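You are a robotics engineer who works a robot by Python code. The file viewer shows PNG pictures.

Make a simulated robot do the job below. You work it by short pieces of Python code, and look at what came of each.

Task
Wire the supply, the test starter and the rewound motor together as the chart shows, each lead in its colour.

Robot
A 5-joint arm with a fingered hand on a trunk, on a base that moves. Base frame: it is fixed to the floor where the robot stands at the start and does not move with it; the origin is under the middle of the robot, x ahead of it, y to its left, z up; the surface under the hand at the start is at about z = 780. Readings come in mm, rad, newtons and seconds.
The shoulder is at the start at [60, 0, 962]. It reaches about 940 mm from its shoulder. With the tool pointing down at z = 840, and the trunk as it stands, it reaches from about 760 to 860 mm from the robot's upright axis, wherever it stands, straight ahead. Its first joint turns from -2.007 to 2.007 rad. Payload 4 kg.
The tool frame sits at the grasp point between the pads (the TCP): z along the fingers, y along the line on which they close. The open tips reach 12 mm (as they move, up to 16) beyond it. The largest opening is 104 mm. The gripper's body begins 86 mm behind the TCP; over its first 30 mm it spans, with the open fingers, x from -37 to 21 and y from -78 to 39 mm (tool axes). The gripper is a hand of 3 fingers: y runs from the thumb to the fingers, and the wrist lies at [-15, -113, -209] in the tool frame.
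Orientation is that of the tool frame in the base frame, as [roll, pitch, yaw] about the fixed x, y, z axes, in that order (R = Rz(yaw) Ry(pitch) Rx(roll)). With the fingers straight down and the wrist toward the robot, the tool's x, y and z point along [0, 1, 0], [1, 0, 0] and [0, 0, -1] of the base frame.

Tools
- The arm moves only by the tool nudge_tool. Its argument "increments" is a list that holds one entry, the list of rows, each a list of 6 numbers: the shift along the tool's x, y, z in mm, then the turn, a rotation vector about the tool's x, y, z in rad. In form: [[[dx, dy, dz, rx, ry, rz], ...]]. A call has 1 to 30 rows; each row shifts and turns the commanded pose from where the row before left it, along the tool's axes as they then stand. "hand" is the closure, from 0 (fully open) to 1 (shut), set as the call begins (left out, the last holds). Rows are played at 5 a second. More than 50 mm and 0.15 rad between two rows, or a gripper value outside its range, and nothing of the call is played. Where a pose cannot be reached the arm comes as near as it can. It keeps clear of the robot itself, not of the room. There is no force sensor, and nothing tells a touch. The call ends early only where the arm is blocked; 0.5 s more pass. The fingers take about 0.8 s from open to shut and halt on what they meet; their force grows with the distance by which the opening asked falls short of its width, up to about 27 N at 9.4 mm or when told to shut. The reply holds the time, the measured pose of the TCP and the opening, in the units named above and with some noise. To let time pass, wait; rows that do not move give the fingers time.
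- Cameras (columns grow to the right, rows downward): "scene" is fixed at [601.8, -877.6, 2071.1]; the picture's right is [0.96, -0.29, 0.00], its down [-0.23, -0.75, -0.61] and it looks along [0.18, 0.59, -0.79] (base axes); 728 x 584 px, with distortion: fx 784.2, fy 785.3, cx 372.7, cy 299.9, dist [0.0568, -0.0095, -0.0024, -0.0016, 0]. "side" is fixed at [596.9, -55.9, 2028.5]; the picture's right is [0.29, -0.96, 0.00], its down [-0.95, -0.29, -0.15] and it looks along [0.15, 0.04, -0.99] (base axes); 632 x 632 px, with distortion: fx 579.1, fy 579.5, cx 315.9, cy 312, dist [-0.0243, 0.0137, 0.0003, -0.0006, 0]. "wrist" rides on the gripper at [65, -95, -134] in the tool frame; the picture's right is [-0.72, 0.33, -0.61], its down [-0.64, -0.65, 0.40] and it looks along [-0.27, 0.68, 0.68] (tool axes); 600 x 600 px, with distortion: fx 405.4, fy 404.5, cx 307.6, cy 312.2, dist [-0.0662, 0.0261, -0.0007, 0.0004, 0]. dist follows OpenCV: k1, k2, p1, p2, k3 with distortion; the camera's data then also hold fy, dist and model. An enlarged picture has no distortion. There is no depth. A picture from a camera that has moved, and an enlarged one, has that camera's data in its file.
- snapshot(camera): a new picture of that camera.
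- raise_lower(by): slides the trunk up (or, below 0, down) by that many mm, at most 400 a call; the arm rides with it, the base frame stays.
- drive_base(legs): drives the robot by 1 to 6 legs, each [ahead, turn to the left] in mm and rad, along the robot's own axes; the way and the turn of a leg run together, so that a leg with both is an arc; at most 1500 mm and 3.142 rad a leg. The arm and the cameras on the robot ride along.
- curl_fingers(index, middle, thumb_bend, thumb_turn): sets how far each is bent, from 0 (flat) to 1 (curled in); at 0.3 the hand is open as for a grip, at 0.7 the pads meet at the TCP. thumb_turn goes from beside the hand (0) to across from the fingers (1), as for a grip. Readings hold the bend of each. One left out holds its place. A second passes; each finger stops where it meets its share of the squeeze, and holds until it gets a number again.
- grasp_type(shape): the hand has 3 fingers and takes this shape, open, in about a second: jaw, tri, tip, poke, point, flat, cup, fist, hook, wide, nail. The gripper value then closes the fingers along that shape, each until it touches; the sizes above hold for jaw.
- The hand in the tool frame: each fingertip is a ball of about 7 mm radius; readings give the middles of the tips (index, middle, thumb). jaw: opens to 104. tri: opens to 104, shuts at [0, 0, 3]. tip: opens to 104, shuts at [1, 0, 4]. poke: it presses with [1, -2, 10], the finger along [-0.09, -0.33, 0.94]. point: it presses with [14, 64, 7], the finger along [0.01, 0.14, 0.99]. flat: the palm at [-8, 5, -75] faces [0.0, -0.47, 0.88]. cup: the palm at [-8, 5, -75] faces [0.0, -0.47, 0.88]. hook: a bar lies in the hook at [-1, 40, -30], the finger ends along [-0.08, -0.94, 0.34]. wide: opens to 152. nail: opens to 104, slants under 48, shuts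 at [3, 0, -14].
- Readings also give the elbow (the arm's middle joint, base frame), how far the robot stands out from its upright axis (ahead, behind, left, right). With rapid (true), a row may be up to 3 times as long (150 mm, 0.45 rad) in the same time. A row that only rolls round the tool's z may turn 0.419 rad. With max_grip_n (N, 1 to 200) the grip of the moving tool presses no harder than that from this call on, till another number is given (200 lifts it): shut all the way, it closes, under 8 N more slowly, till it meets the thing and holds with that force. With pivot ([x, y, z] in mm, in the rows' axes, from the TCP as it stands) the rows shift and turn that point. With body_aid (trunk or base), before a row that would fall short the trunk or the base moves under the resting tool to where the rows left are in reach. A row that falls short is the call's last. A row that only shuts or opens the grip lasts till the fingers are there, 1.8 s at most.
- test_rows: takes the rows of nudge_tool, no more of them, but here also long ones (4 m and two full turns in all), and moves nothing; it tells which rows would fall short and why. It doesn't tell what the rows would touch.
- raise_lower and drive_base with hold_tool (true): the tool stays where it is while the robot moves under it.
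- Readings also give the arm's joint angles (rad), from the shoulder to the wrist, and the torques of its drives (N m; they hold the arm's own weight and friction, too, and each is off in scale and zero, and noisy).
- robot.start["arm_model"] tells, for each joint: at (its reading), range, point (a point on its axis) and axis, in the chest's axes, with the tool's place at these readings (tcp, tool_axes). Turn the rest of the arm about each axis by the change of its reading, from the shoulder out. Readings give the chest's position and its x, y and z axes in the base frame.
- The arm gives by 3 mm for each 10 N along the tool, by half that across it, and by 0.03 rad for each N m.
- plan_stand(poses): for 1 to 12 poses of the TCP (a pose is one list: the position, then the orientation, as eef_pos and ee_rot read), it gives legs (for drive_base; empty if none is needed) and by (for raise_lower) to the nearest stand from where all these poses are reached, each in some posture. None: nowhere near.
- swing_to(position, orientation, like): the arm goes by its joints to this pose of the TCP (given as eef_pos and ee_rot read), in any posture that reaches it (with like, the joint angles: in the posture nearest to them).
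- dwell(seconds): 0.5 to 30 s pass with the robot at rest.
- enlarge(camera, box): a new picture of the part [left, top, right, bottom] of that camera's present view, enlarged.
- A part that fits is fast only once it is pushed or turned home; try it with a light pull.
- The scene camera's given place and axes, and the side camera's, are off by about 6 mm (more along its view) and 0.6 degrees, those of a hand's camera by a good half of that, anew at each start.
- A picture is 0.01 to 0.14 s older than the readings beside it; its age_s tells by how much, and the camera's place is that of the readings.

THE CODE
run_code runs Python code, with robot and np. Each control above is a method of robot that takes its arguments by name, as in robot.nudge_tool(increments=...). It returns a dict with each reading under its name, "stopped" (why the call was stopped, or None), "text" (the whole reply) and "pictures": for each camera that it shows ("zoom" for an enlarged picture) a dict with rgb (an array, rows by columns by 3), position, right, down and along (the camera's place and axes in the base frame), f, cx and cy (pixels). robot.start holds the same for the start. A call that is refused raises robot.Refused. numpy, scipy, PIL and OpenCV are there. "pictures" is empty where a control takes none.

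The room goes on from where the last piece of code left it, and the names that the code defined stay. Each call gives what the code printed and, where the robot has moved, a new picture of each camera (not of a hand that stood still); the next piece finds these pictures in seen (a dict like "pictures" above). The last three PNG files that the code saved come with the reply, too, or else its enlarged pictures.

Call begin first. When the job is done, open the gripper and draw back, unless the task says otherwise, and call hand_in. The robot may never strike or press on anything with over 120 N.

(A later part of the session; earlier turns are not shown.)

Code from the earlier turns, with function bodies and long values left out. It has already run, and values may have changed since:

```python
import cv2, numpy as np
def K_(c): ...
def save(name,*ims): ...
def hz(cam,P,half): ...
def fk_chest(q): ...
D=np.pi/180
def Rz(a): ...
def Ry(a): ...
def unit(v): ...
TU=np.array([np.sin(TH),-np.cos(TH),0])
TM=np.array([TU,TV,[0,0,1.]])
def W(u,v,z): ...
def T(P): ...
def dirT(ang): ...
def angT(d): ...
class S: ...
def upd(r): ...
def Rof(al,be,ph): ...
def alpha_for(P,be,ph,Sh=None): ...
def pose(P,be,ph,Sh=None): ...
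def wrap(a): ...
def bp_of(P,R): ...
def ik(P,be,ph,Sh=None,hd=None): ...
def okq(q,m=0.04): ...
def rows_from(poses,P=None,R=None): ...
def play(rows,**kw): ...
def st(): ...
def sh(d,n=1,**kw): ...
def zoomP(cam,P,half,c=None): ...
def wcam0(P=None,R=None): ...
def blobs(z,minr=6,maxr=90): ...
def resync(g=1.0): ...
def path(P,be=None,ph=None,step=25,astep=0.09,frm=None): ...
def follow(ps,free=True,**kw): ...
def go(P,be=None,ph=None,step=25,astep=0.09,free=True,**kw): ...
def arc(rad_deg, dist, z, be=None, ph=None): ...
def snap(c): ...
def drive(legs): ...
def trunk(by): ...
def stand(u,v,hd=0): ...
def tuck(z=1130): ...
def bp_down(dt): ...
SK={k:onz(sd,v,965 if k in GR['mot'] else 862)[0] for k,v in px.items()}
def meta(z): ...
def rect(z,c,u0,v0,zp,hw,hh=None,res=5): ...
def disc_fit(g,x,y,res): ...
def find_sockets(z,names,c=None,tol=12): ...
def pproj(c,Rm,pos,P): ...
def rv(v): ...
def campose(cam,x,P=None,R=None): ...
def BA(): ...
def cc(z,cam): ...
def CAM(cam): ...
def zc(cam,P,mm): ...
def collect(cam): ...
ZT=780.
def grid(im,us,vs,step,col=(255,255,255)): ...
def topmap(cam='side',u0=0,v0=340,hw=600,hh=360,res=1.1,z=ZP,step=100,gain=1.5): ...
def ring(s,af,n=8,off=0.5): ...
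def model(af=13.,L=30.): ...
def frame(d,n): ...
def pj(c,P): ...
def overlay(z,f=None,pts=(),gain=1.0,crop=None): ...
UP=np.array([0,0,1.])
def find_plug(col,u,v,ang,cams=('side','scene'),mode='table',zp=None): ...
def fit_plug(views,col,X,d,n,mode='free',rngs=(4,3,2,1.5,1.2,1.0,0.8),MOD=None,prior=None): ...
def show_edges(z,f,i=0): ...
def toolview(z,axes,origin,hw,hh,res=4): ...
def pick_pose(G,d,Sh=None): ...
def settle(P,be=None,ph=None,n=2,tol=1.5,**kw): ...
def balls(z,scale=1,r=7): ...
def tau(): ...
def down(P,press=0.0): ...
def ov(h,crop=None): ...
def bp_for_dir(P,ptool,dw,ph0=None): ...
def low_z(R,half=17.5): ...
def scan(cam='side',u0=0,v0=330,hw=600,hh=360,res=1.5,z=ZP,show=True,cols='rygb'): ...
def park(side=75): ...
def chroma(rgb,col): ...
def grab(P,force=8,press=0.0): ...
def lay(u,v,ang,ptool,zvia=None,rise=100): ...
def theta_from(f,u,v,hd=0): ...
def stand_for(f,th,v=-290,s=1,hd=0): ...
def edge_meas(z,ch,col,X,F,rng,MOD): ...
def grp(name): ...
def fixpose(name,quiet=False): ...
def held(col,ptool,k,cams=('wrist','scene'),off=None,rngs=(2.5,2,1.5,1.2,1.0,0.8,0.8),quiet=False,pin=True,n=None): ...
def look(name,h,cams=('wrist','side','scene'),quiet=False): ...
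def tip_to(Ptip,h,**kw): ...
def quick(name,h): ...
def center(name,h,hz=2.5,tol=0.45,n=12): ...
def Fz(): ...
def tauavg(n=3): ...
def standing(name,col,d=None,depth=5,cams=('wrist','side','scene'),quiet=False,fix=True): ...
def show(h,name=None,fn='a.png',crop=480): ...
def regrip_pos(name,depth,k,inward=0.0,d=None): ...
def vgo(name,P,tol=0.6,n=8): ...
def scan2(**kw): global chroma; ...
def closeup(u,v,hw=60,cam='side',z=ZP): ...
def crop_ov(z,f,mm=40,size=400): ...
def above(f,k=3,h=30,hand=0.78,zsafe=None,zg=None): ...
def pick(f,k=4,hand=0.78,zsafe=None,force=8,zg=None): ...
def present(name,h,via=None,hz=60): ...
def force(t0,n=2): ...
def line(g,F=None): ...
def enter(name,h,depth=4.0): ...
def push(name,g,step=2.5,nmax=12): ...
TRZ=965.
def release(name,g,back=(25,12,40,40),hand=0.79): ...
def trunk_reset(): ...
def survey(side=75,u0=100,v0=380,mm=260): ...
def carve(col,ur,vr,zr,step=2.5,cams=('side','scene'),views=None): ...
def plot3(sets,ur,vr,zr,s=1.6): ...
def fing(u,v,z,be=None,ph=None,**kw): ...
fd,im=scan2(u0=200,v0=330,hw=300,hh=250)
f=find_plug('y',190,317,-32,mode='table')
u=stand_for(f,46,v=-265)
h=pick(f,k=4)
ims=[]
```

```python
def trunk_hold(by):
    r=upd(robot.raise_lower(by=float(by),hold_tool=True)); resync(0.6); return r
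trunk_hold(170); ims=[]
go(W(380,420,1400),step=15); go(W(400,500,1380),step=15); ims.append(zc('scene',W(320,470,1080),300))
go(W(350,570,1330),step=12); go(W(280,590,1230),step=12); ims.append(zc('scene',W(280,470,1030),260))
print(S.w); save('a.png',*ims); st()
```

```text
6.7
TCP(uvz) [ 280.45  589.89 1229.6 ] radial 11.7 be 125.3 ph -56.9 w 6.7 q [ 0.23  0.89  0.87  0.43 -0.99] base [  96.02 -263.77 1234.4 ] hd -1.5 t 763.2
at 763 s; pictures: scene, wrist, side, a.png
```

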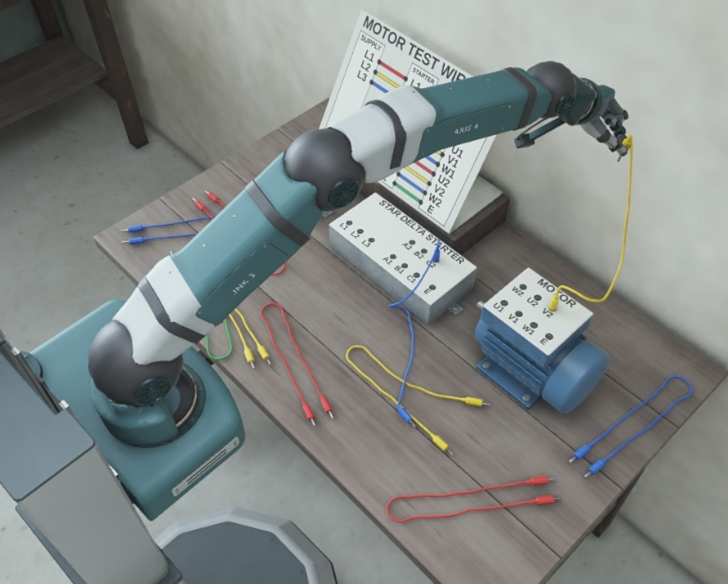

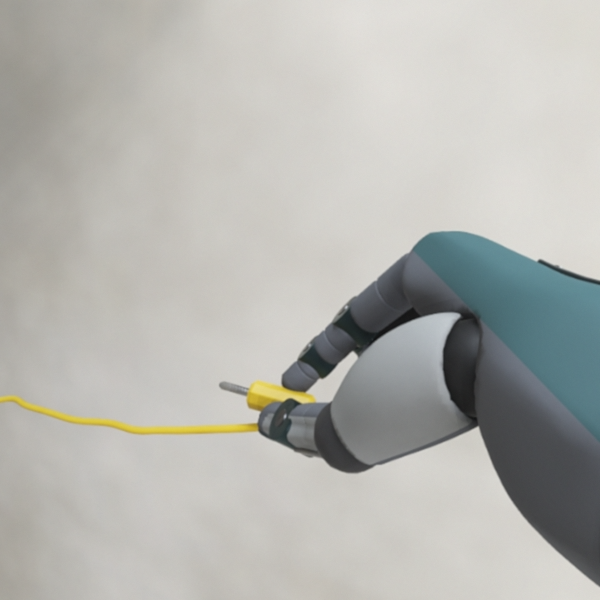

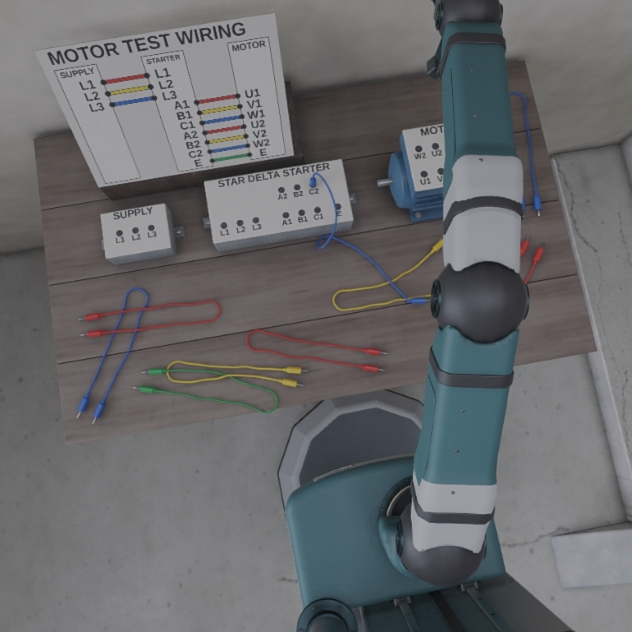

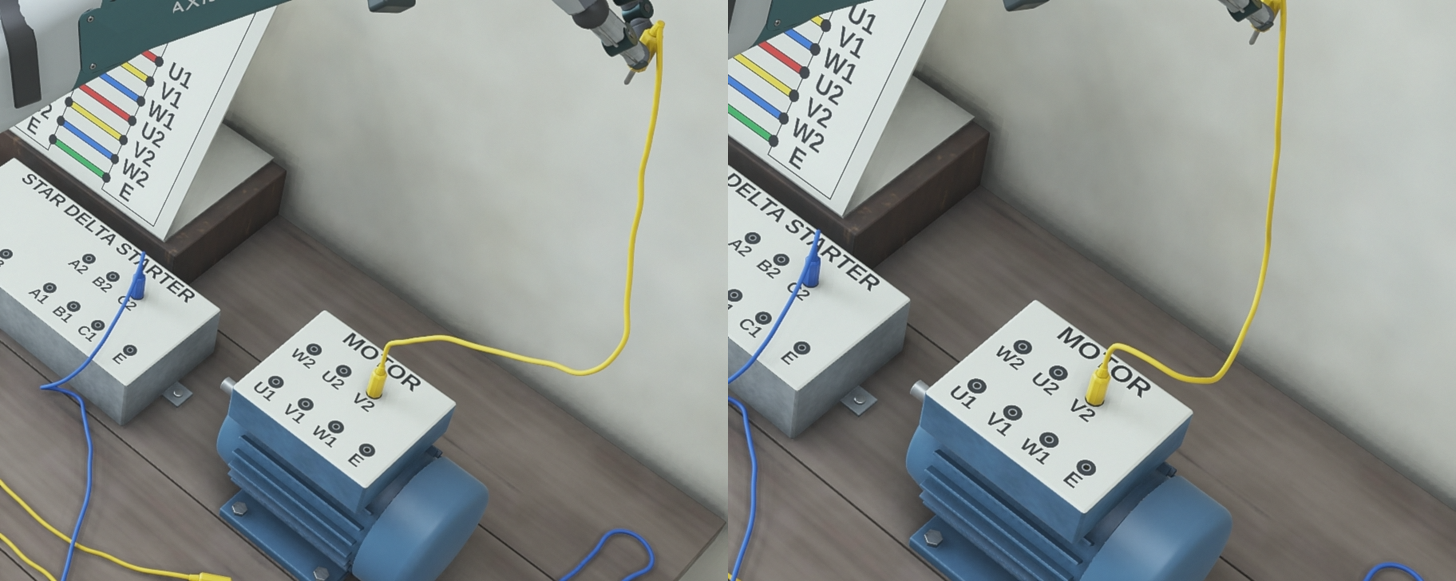

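```python
trunk(-150); go(W(170,580,1075),step=12); trunk(-60); a=zc('scene',W(200,480,950),260)
go(W(110,530,1015),step=12); go(W(40,465,1010),step=12); trunk_hold(TRZ-S.C[2])
tip_to(SK['B2']+[0,0,90],h,step=12); tip_to(SK['B2']+[0,0,14],h,step=12)
h=look('B2',h); show(h,'B2'); save('c.png',a,zc('scene',W(150,450,920),260))
```

```text
fixpose ['L3', 'A1', 'B1', 'C1', 'A2', 'B2'] d [-1.05  0.24 -0.64] [ 0.03 -0.02 -0.04] rms 0.03
no fit
at 779 s; pictures: scene, wrist, side, a.png, c.png
```

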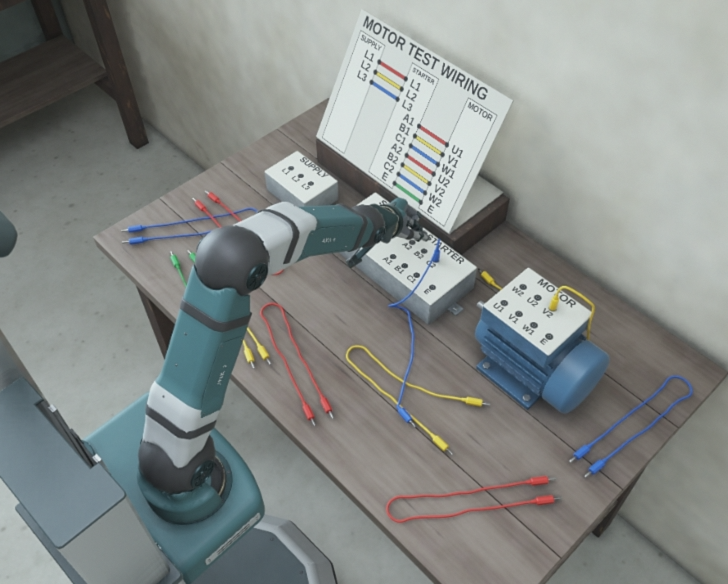

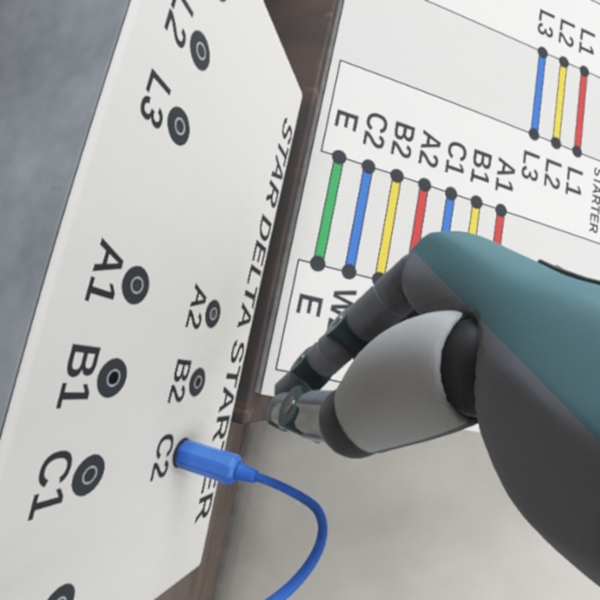

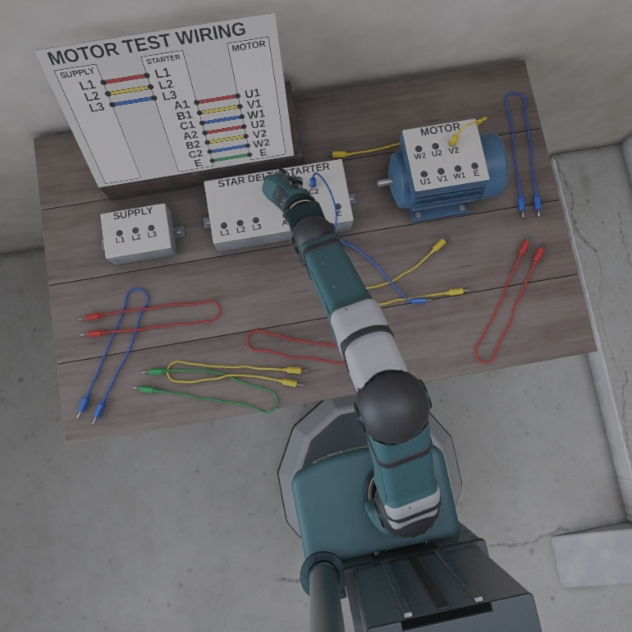

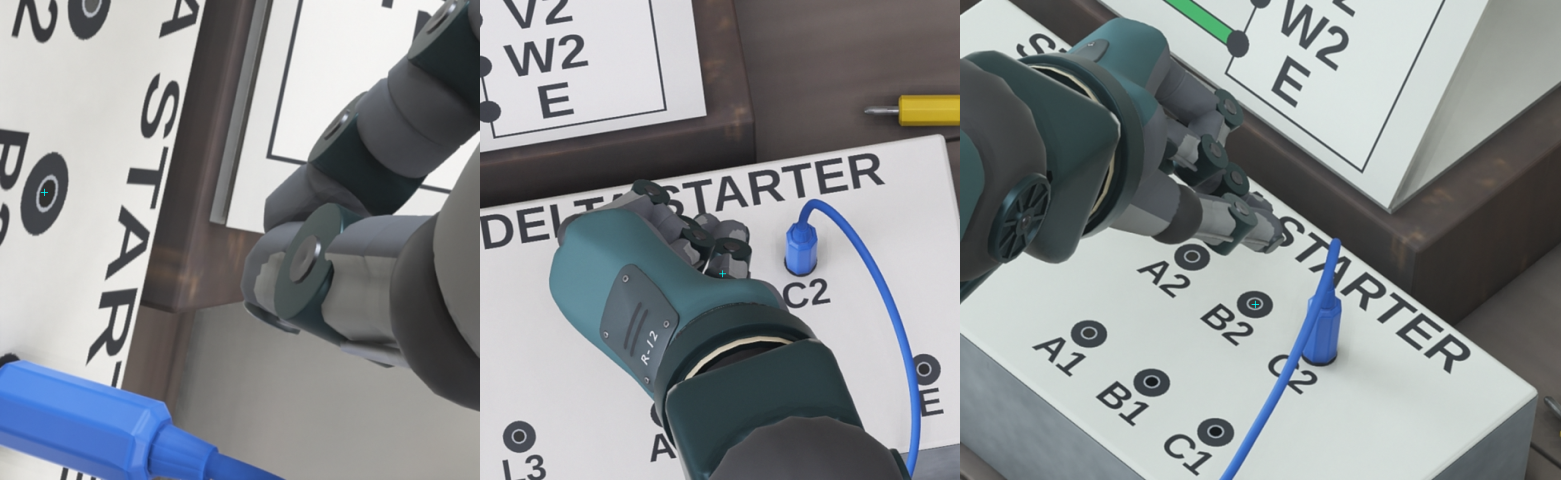

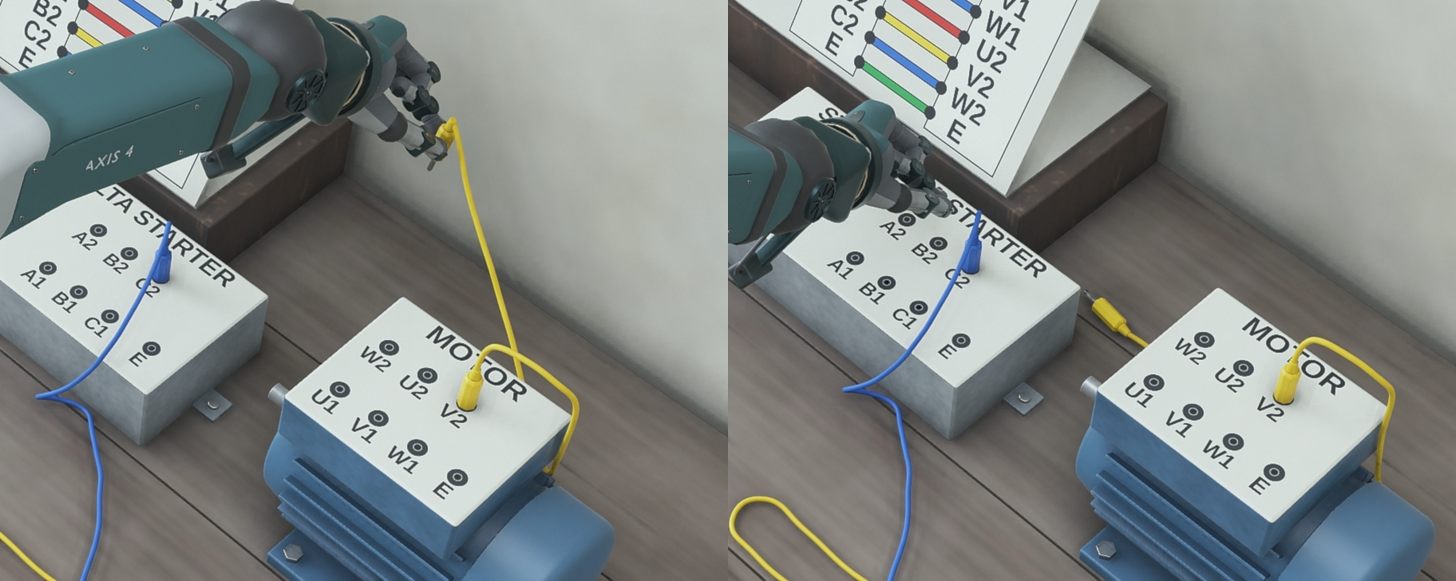

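```python
play([[0]*6]*2,hand=0.78); hd_=unit(S.R[:,2]*[1,1,0]); go(S.Pc-hd_*40+[0,0,50]); go(S.Pc+[0,0,80]); park(-70)
fd,im=scan2(u0=200,v0=430,hw=300,hh=250); print(fd)
t=standing('V2','y',depth=15.7,cams=('side','scene'))
a=zc('side',W(300,500,900),130); b=zc('scene',W(330,490,920),120)
save('a.png',np.clip(a['rgb']*1.5,0,255),b); save('b.png',im)
ur,vr,zr=(-20,240),(160,480),(780,1000); G=carve('b',ur,vr,zr,2); save('c.png',plot3({'b':G},ur,vr,zr,1.3))
```

```text
[('r', 477.5, 251.3, 37.0), ('y', 114.3, 535.0, -81.0), ('y', 377.3, 526.1, -141.0), ('y', 291.9, 288.5, 56.0)]
V2 depth 16.0 tilt [-0.11 -0.71] k 148.7 off [-705.07 -456.67  -56.77] [50, 55] 91 w 22.3
at 788 s; pictures: scene, wrist, side, a.png, b.png, c.png
```

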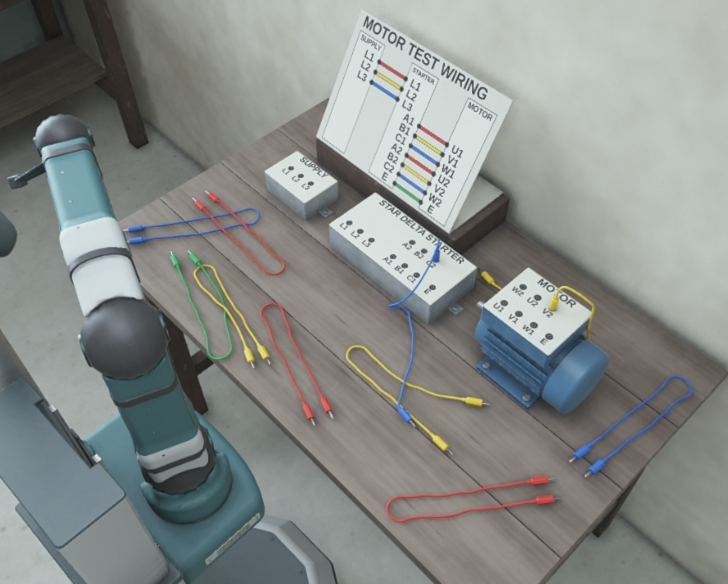

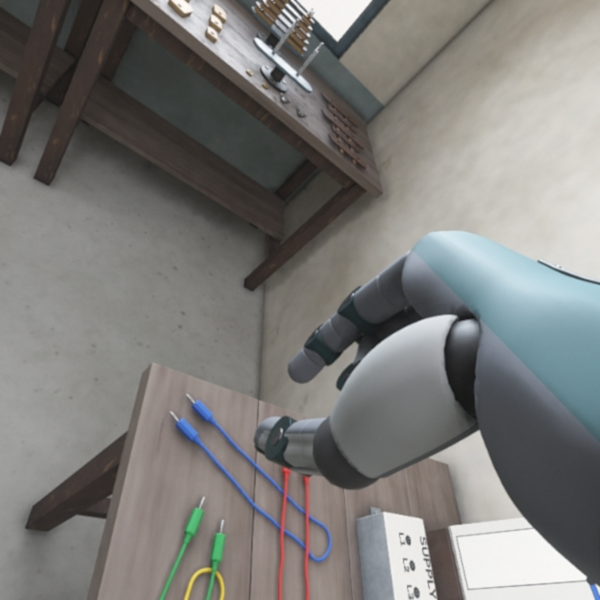

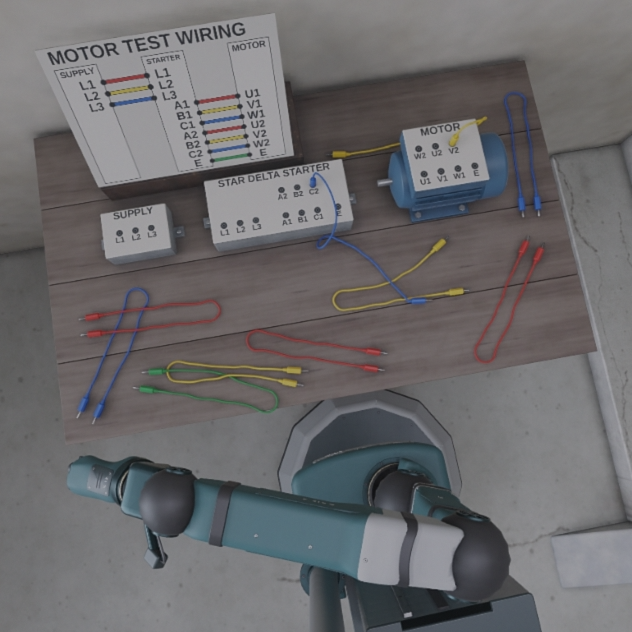

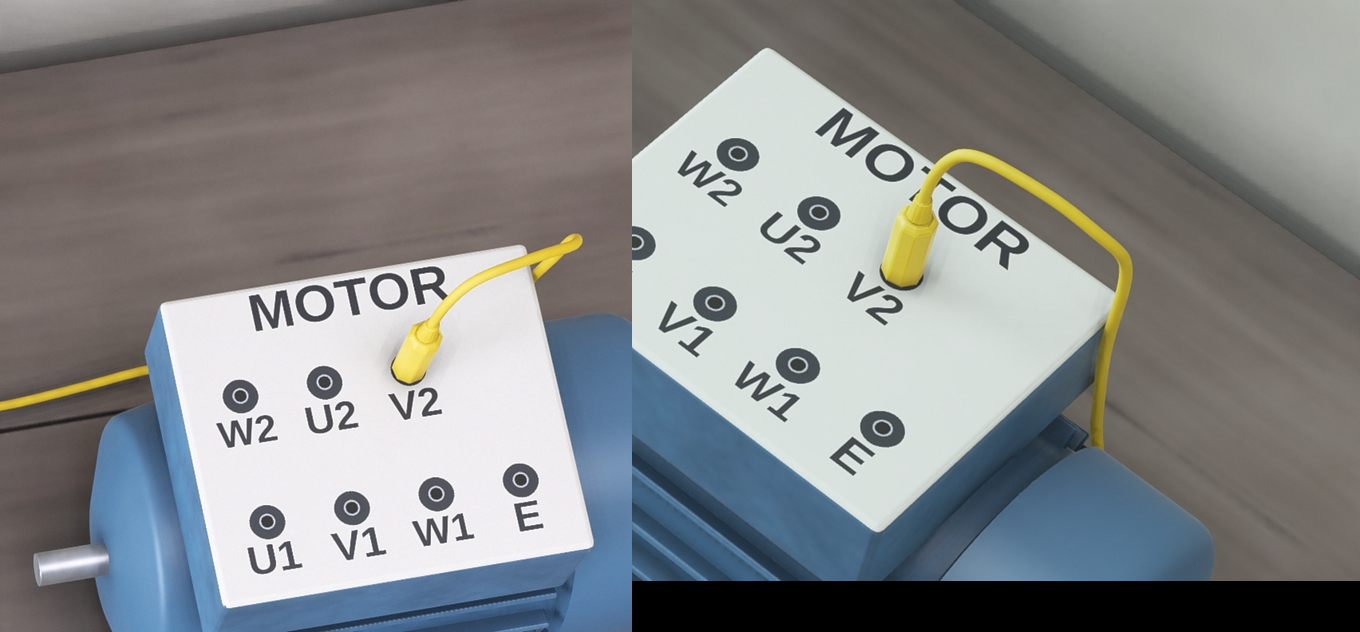

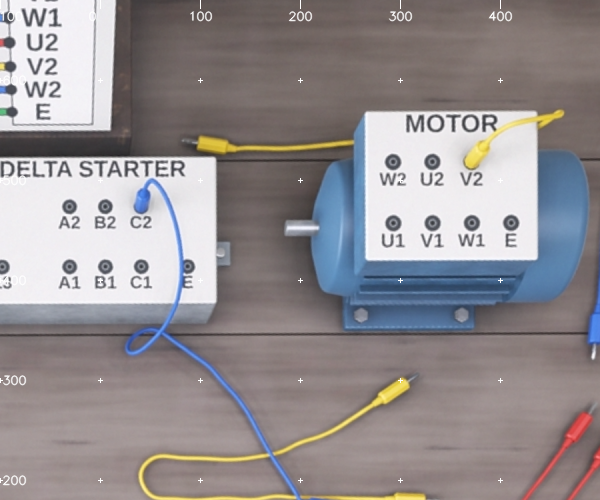

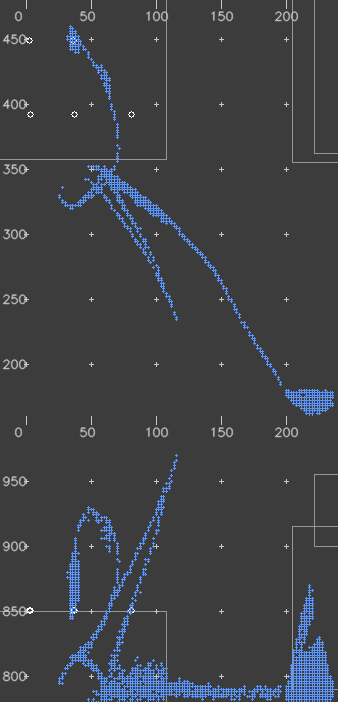

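```python
f=find_plug('y',113,535,-81,mode='table',cams=('side',)); f=find_plug('y',*T(f['C'])[:2],f['ang'],mode='table')
u=stand_for(f,18,v=-262); tuck(); stand(u,-258,0)
go(W(140,440,1050),139*D,28*D); go(W(128,520,990))
P,be,ph,pt=above(f,k=6,h=60,hand=0.8); go(P+[0,0,25],step=8); print(S.err,tau())
a=zc('wrist',f['C'],70); b=zc('scene',W(130,480,900),170); save('a.png',a,b)
```

```text
y C [112.7  534.74 786.5 ] ang -80.8 pitch 0.0 [85] 85 med 0.03 bias 0.04
y C [112.61 534.69 786.5 ] ang -80.9 pitch 0.0 [85, 79] 161 med 0.04 bias 0.03
stand_for (np.float64(0.051121769025854746), np.float64(315.0), np.float64(17.948878230974145))
STOPPED: stopped in leg 1: the robot was blocked (the scanner: something stands in the base's way); the commanded pose is now the measured one
NOTE ["stopped in leg 1: the robot was blocked (the scanner: something stands in the base's way); the commanded pose is now the measured one"]
TCP(uvz) [ 811.26    5.92 1137.9 ] radial 63.7 be 134.8 ph 0.1 w 22.3 q [ 0.03 -0.1   1.72  0.74  0.  ] base [ 316.34 -257.04  966.8 ] hd 62.2 t 803.2
pick theta 20.6 s 1.0 be 138.4 ph 32.0 q [-1.36  1.1   0.    0.86  0.    0.45  0.56]
[-0.45  0.31 -1.08] [ -0.33 -24.58  -6.56  -0.87]
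at 816 s; pictures: scene, wrist, side, a.png
```

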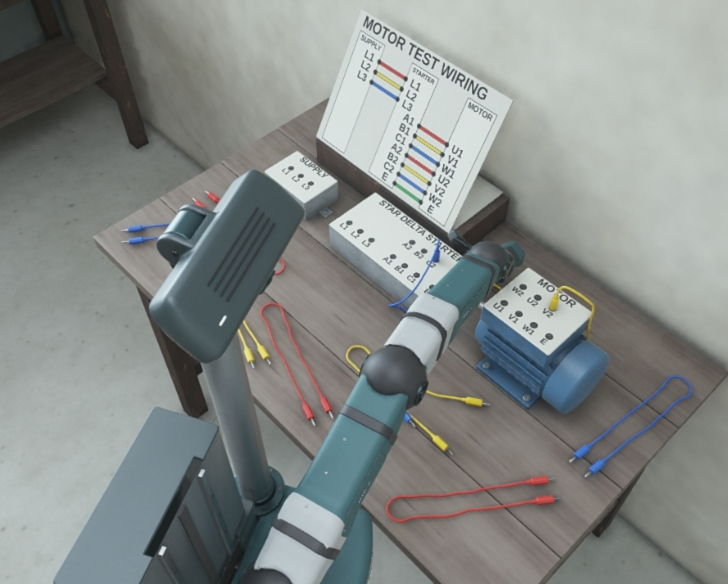

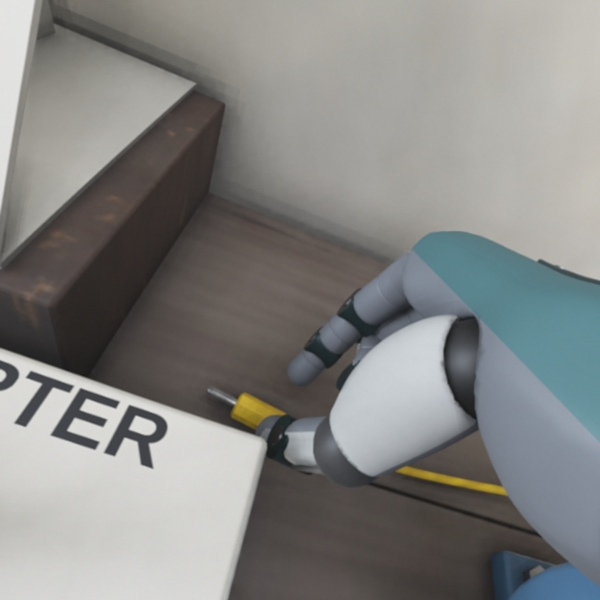

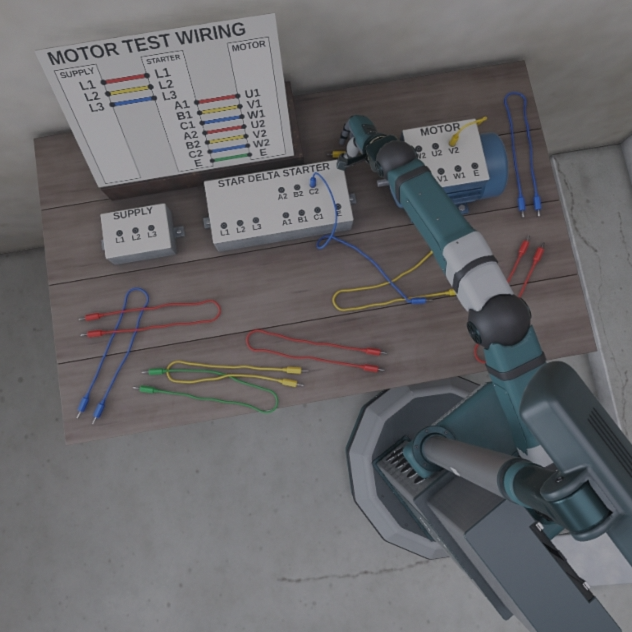

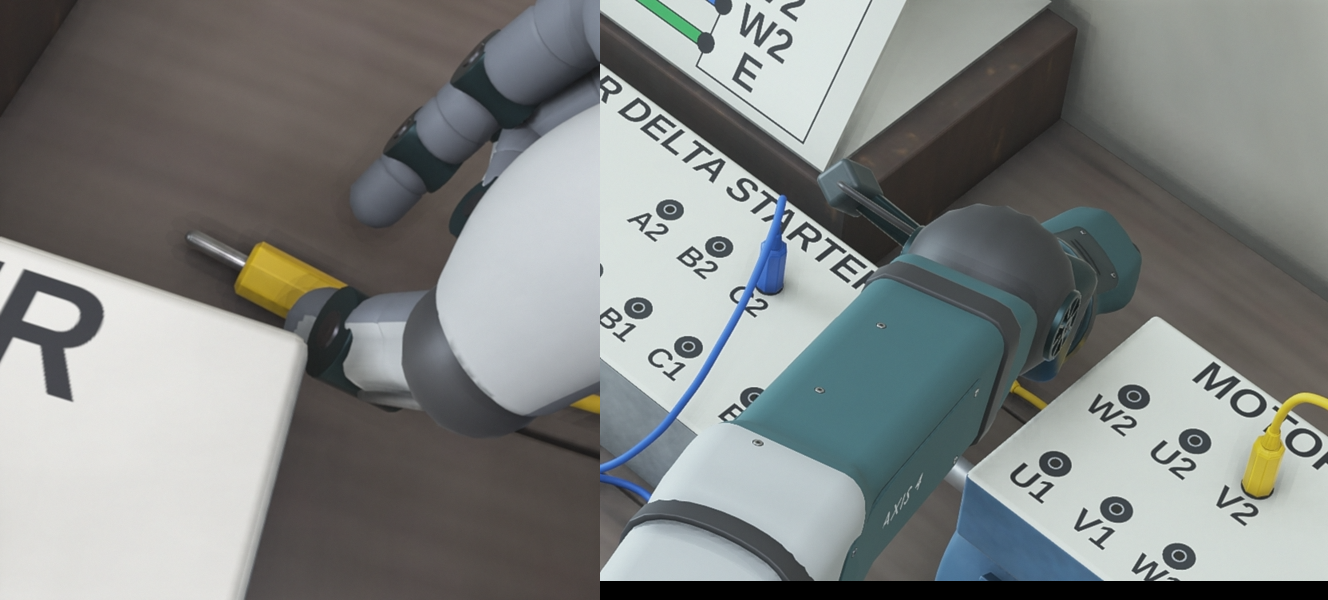

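```python
def drive(legs):
    r=upd(robot.drive_base(legs=[[float(a),float(b)] for a,b in legs])); resync(1.0)
    if r.get('stopped'): st(); raise Exception('base stopped')
    return r
t0=tauavg(2); okk=True
for dz in (16,8):
    go(P+[0,0,dz],step=4,free=False); F=force(t0,1); print(dz,S.err,F)
    if np.linalg.norm(F)>7: okk=False; break
if okk:
    down(P); play([[0]*6]*4,hand=1.0,max_grip_n=8); print(S.w); go(P+[0,0,8],step=4); go(P+[0,0,30]+TU*5,step=8); print('lifted',S.w,S.r['fingertips'])
    h=held('y',pt,6,cams=('wrist',),pin=False); save('a.png',*ov(h))
```

```text
16 [ 1.38  0.84 -0.38] [ 0.05 -0.06 -0.08]
8 [-0.09  1.25 -1.28] [ 0.1  -0.11 -0.15]
down err [-0.18  0.62  1.52] Fz 3.5
8.2
lifted 5.3 [[0.4, 9.9, 5.0], [-9.0, -2.3, -54.6], [0.0, -13.6, 2.5]]
held: theta 22.7 pt [ 0.92 -0.01  0.39] k 6.8 off [-2.11 -0.81  5.02] tt [32.8  -1.22 23.11] [51] 45 dil [0.17]
at 825 s; pictures: scene, wrist, side, a.png
```

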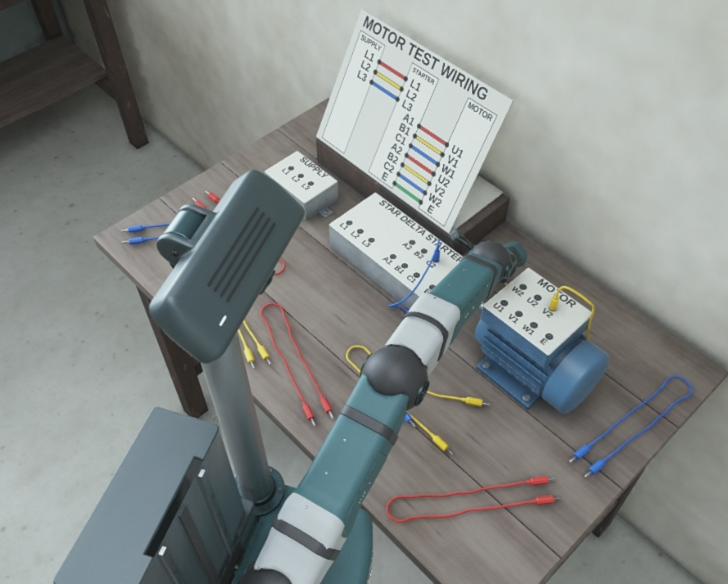

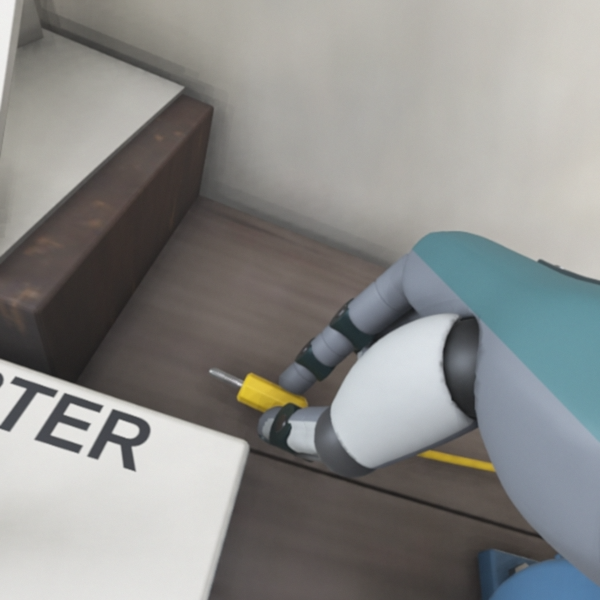

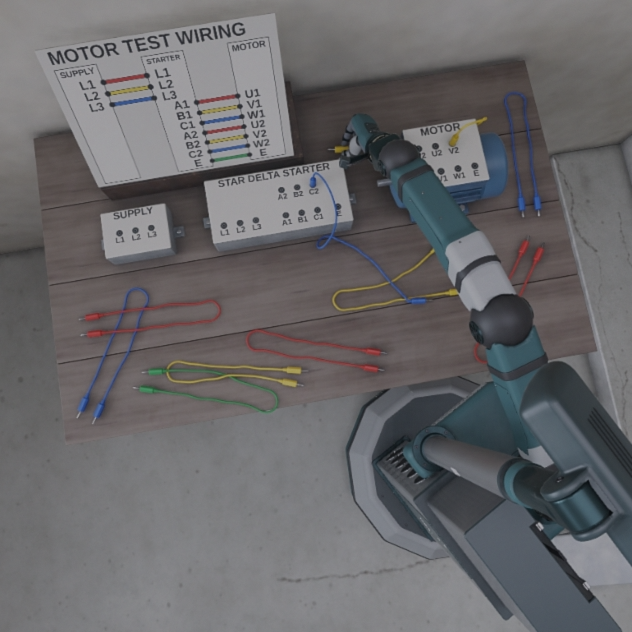

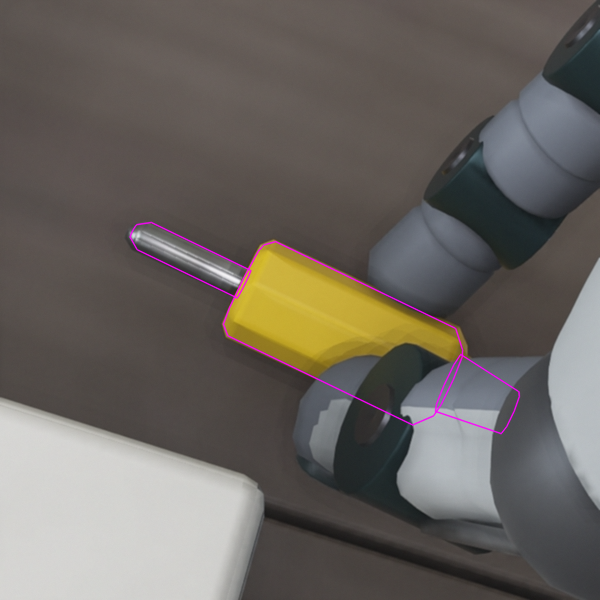

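```python
go(P+[0,0,4]+TU*5,step=6); play([[0]*6]*3,hand=0.8); go(S.Pc+[0,0,16],step=8)
z=zc('wrist',f['C'],40); g=fit_plug([z],'y',f['X']+TU*5,f['d'],UP,'table'); g['col']='y'; print(T(g['C']),angT(g['d']),g['n'],g['inl'])
G=g['C']-4*g['d']; G[2]=ZT+7.4; P,be,ph,pt=pick_pose(G,g['d']); P=P-pose(P,be,ph)@[0,-0.7,0]; go(P+[0,0,16],be,ph)
down(P,2.5); play([[0]*6]*4,hand=1.0,max_grip_n=8); print(S.w); go(P+[0,0,8],step=4); go(P+[0,0,30]+TU*5,step=8); print('lifted',S.w,S.r['fingertips'])
h=held('y',pt,4,cams=('wrist',),pin=False); save('a.png',overlay(z,g),*ov(h))
```

```text
[116.08 533.16 786.5 ] -82.83507527454505 [52] 51
down err [0.66 0.07 3.09] Fz 6.4
8.1
lifted 5.0 [[0.4, 10.9, 5.3], [-8.1, -2.7, -56.6], [0.3, -12.6, 3.3]]
held: theta 22.6 pt [ 0.92 -0.01  0.38] k 3.1 off [-1.49 -0.81  3.56] tt [30.05 -1.1  20.16] [48] 42 dil [0.08]
at 836 s; pictures: scene, wrist, side, a.png
```

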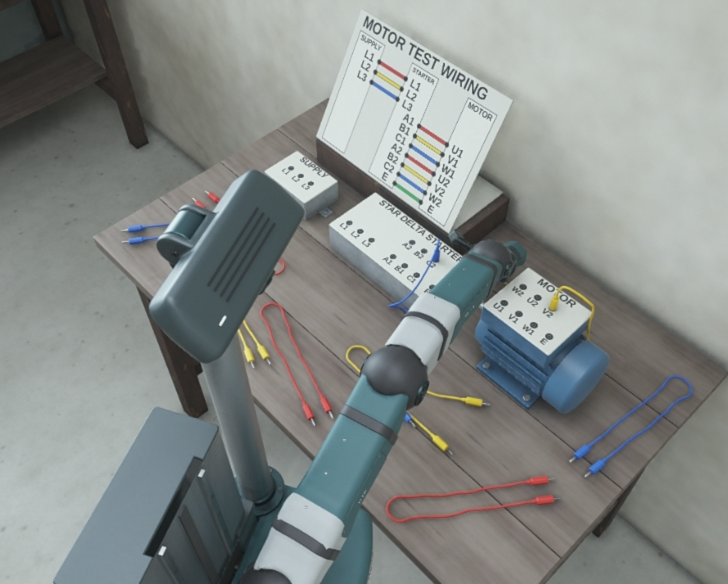

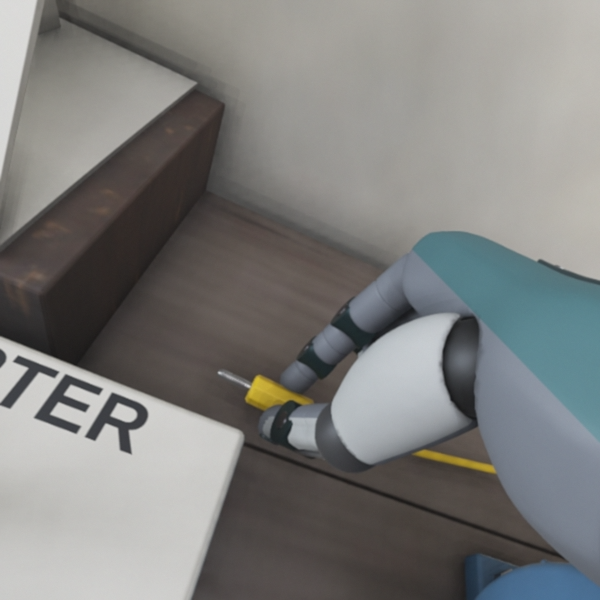

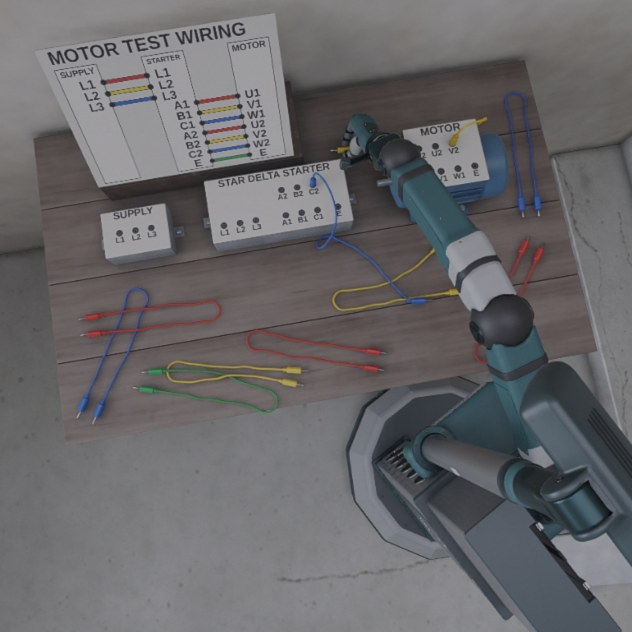

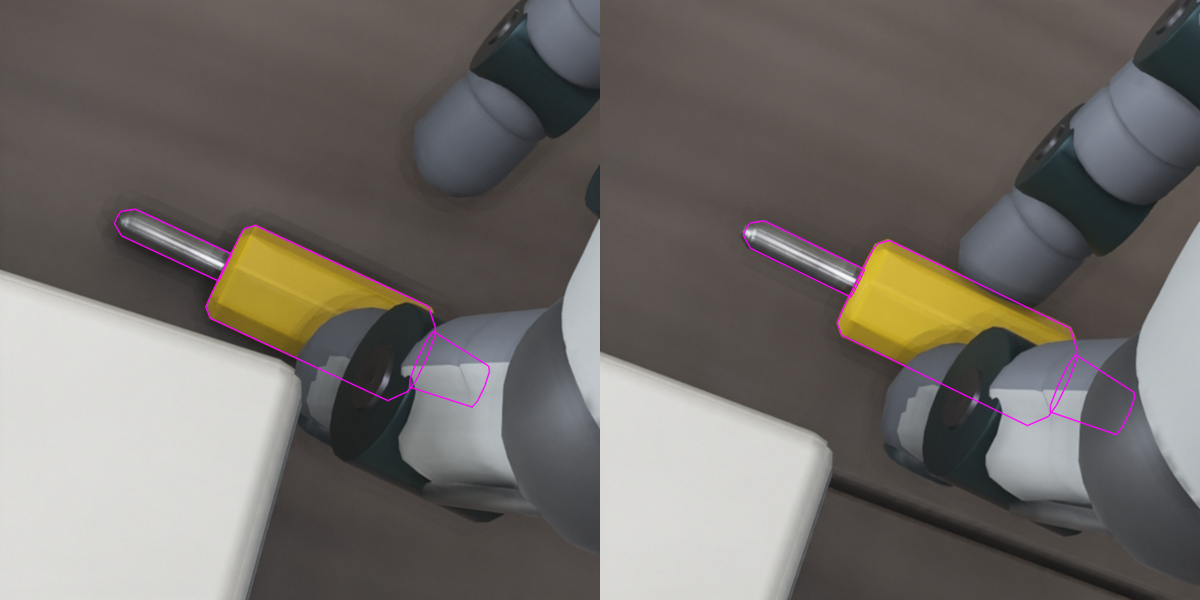

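```python
go(W(140,540,900),step=10); go(W(170,550,980),step=10); trunk(90); print(S.w)
go(W(400,565,1080),step=12); a=zc('scene',W(350,500,1000),220); print(S.w)
trunk(150); b=zc('scene',W(350,500,1050),260); print(S.w,tau()); save('a.png',a,b)
```

```text
Traceback (most recent call last):
  File "code62", line 2, in <module>
    go(W(140,540,900),step=10); go(W(170,550,980),step=10); trunk(90); print(S.w)
                                ~~^^^^^^^^^^^^^^^^^^^^^^^^
  File "code9", line 31, in go
    return follow(path(P,be,ph,step,astep),free,**kw)
                  ~~~~^^^^^^^^^^^^^^^^^^^^
  File "code9", line 15, in path
    if not okq(q,0.0): raise Exception('unreachable %s %s'%(T(Pi),q))
                       ^^^^^^^^^^^^^^^^^^^^^^^^^^^^^^^^^^^^^^^^^^^^^^
Exception: unreachable [170. 550. 980.] None
at 838 s; pictures: scene, wrist, side
```

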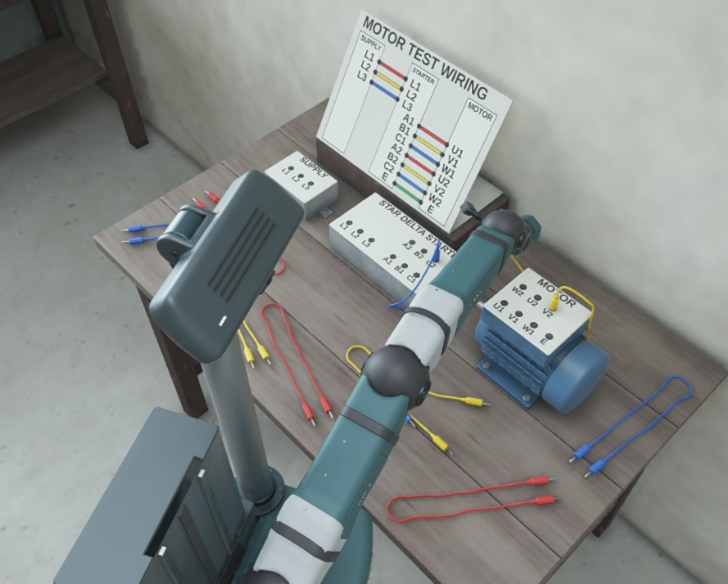

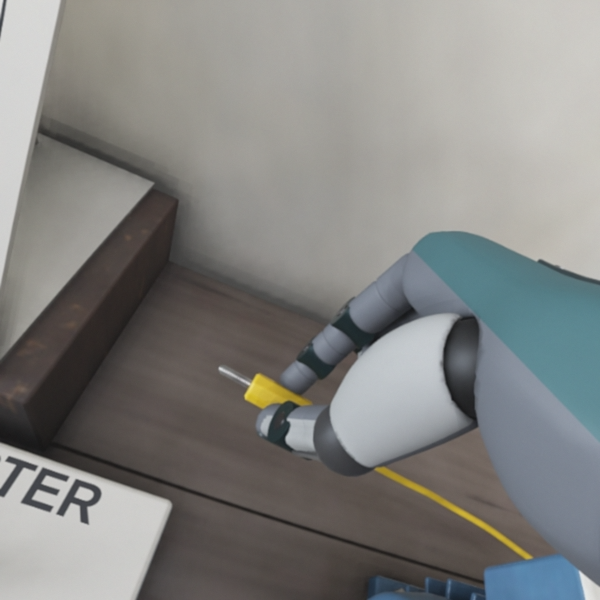

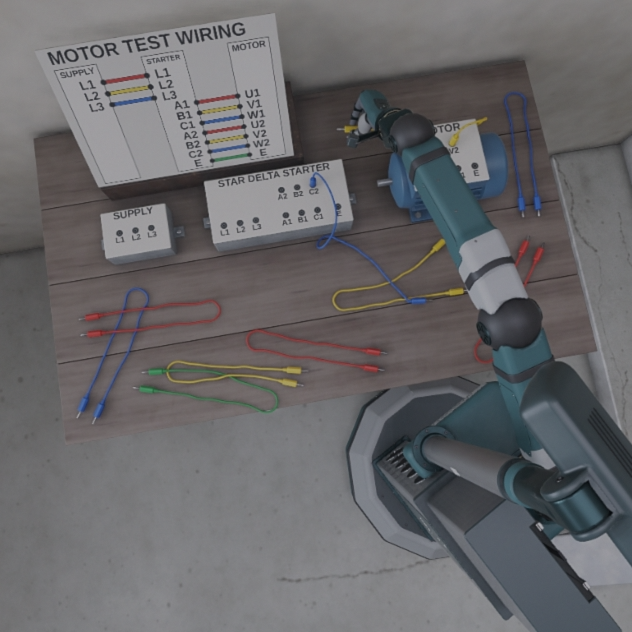

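```python
trunk(70); go(W(190,555,970),step=10); trunk(110); print(S.w)
go(W(410,570,1080),step=12); a=zc('scene',W(350,500,1000),220); print(S.w)
trunk(150); b=zc('scene',W(350,500,1050),260); print(S.w,tau()); save('a.png',a,b); st()
```

```text
6.4
0.2
0.2 [ -0.57 -24.51  -7.22  -0.68]
TCP(uvz) [ 411.08  571.65 1228.1 ] radial 5.2 be 139.0 ph 29.4 w 0.2 q [-0.99  1.02  0.72  0.69  0.51] base [ 315.8  -256.77 1297.1 ] hd 62.2 t 850.9
at 851 s; pictures: scene, wrist, side, a.png
```

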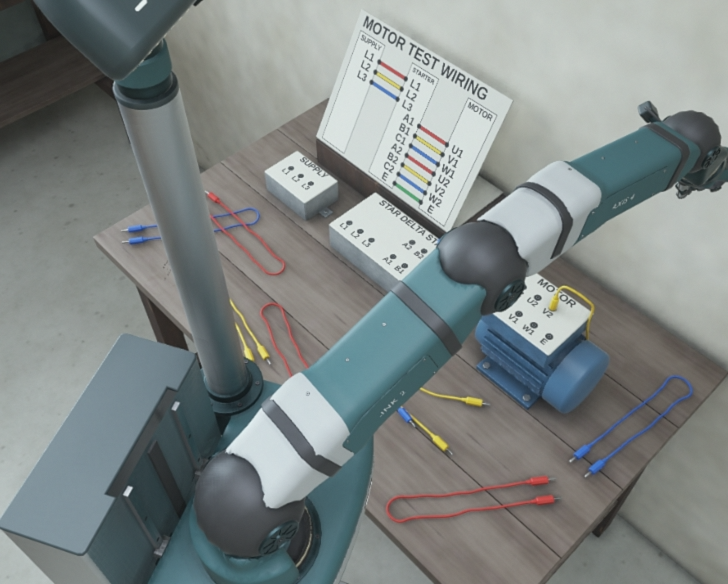

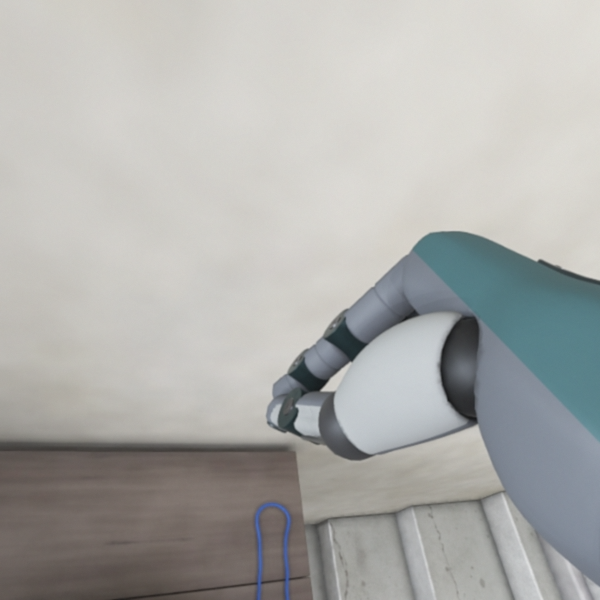

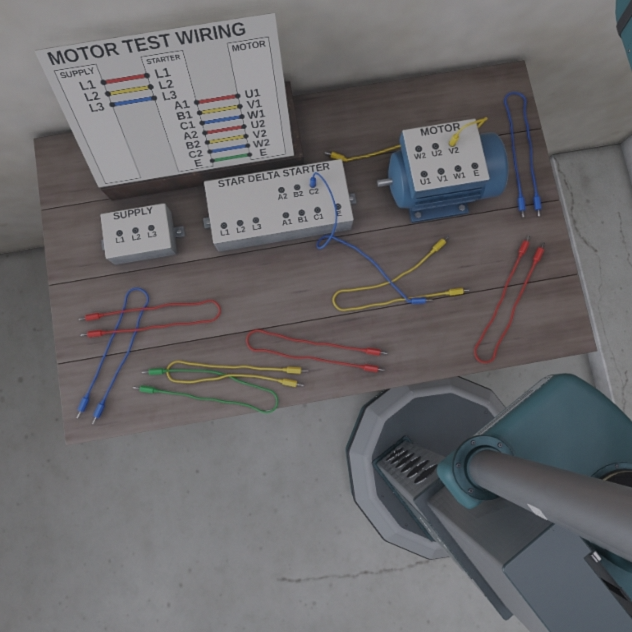

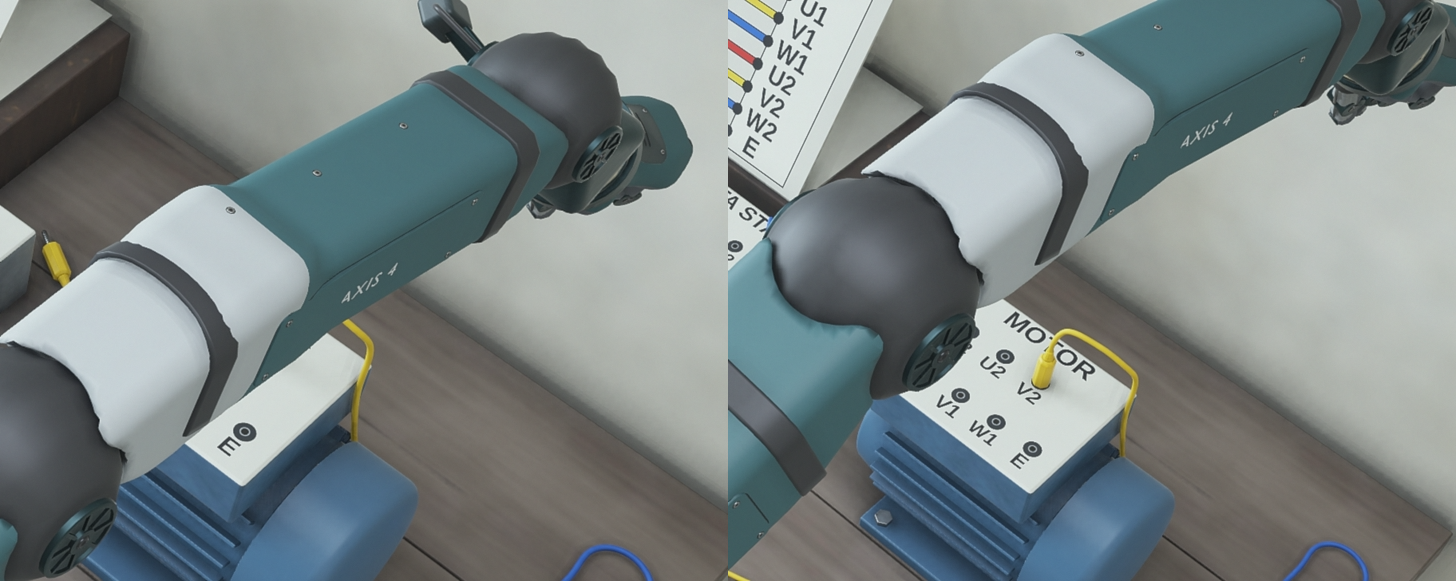

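```python
play([[0]*6]*2,hand=0.78)
go(W(400,470,1200),step=25); go(W(380,440,1150),168*D,105*D); 
for P_ in ((400,470,1100),):
    try: go(W(*P_))
    except Exception as e: print(e)
upd(robot.dwell(seconds=0.5)); c=CAM('wrist'); print(T(c['position']),c['along']@TM.T); st()
a=zc('wrist',W(340,500,870),130); save('a.png',a); ZA=a
```

```text
[ 426.95  496.72 1277.54] [ 0.06 -0.1  -0.99]
TCP(uvz) [ 400.11  470.38 1099.5 ] radial 5.0 be 168.1 ph 105.0 w 22.6 q [-1.    0.95  1.12  0.86  1.83] base [ 315.75 -257.09 1297.2 ] hd 62.2 t 858.9
at 859 s; pictures: scene, wrist, side, a.png
```

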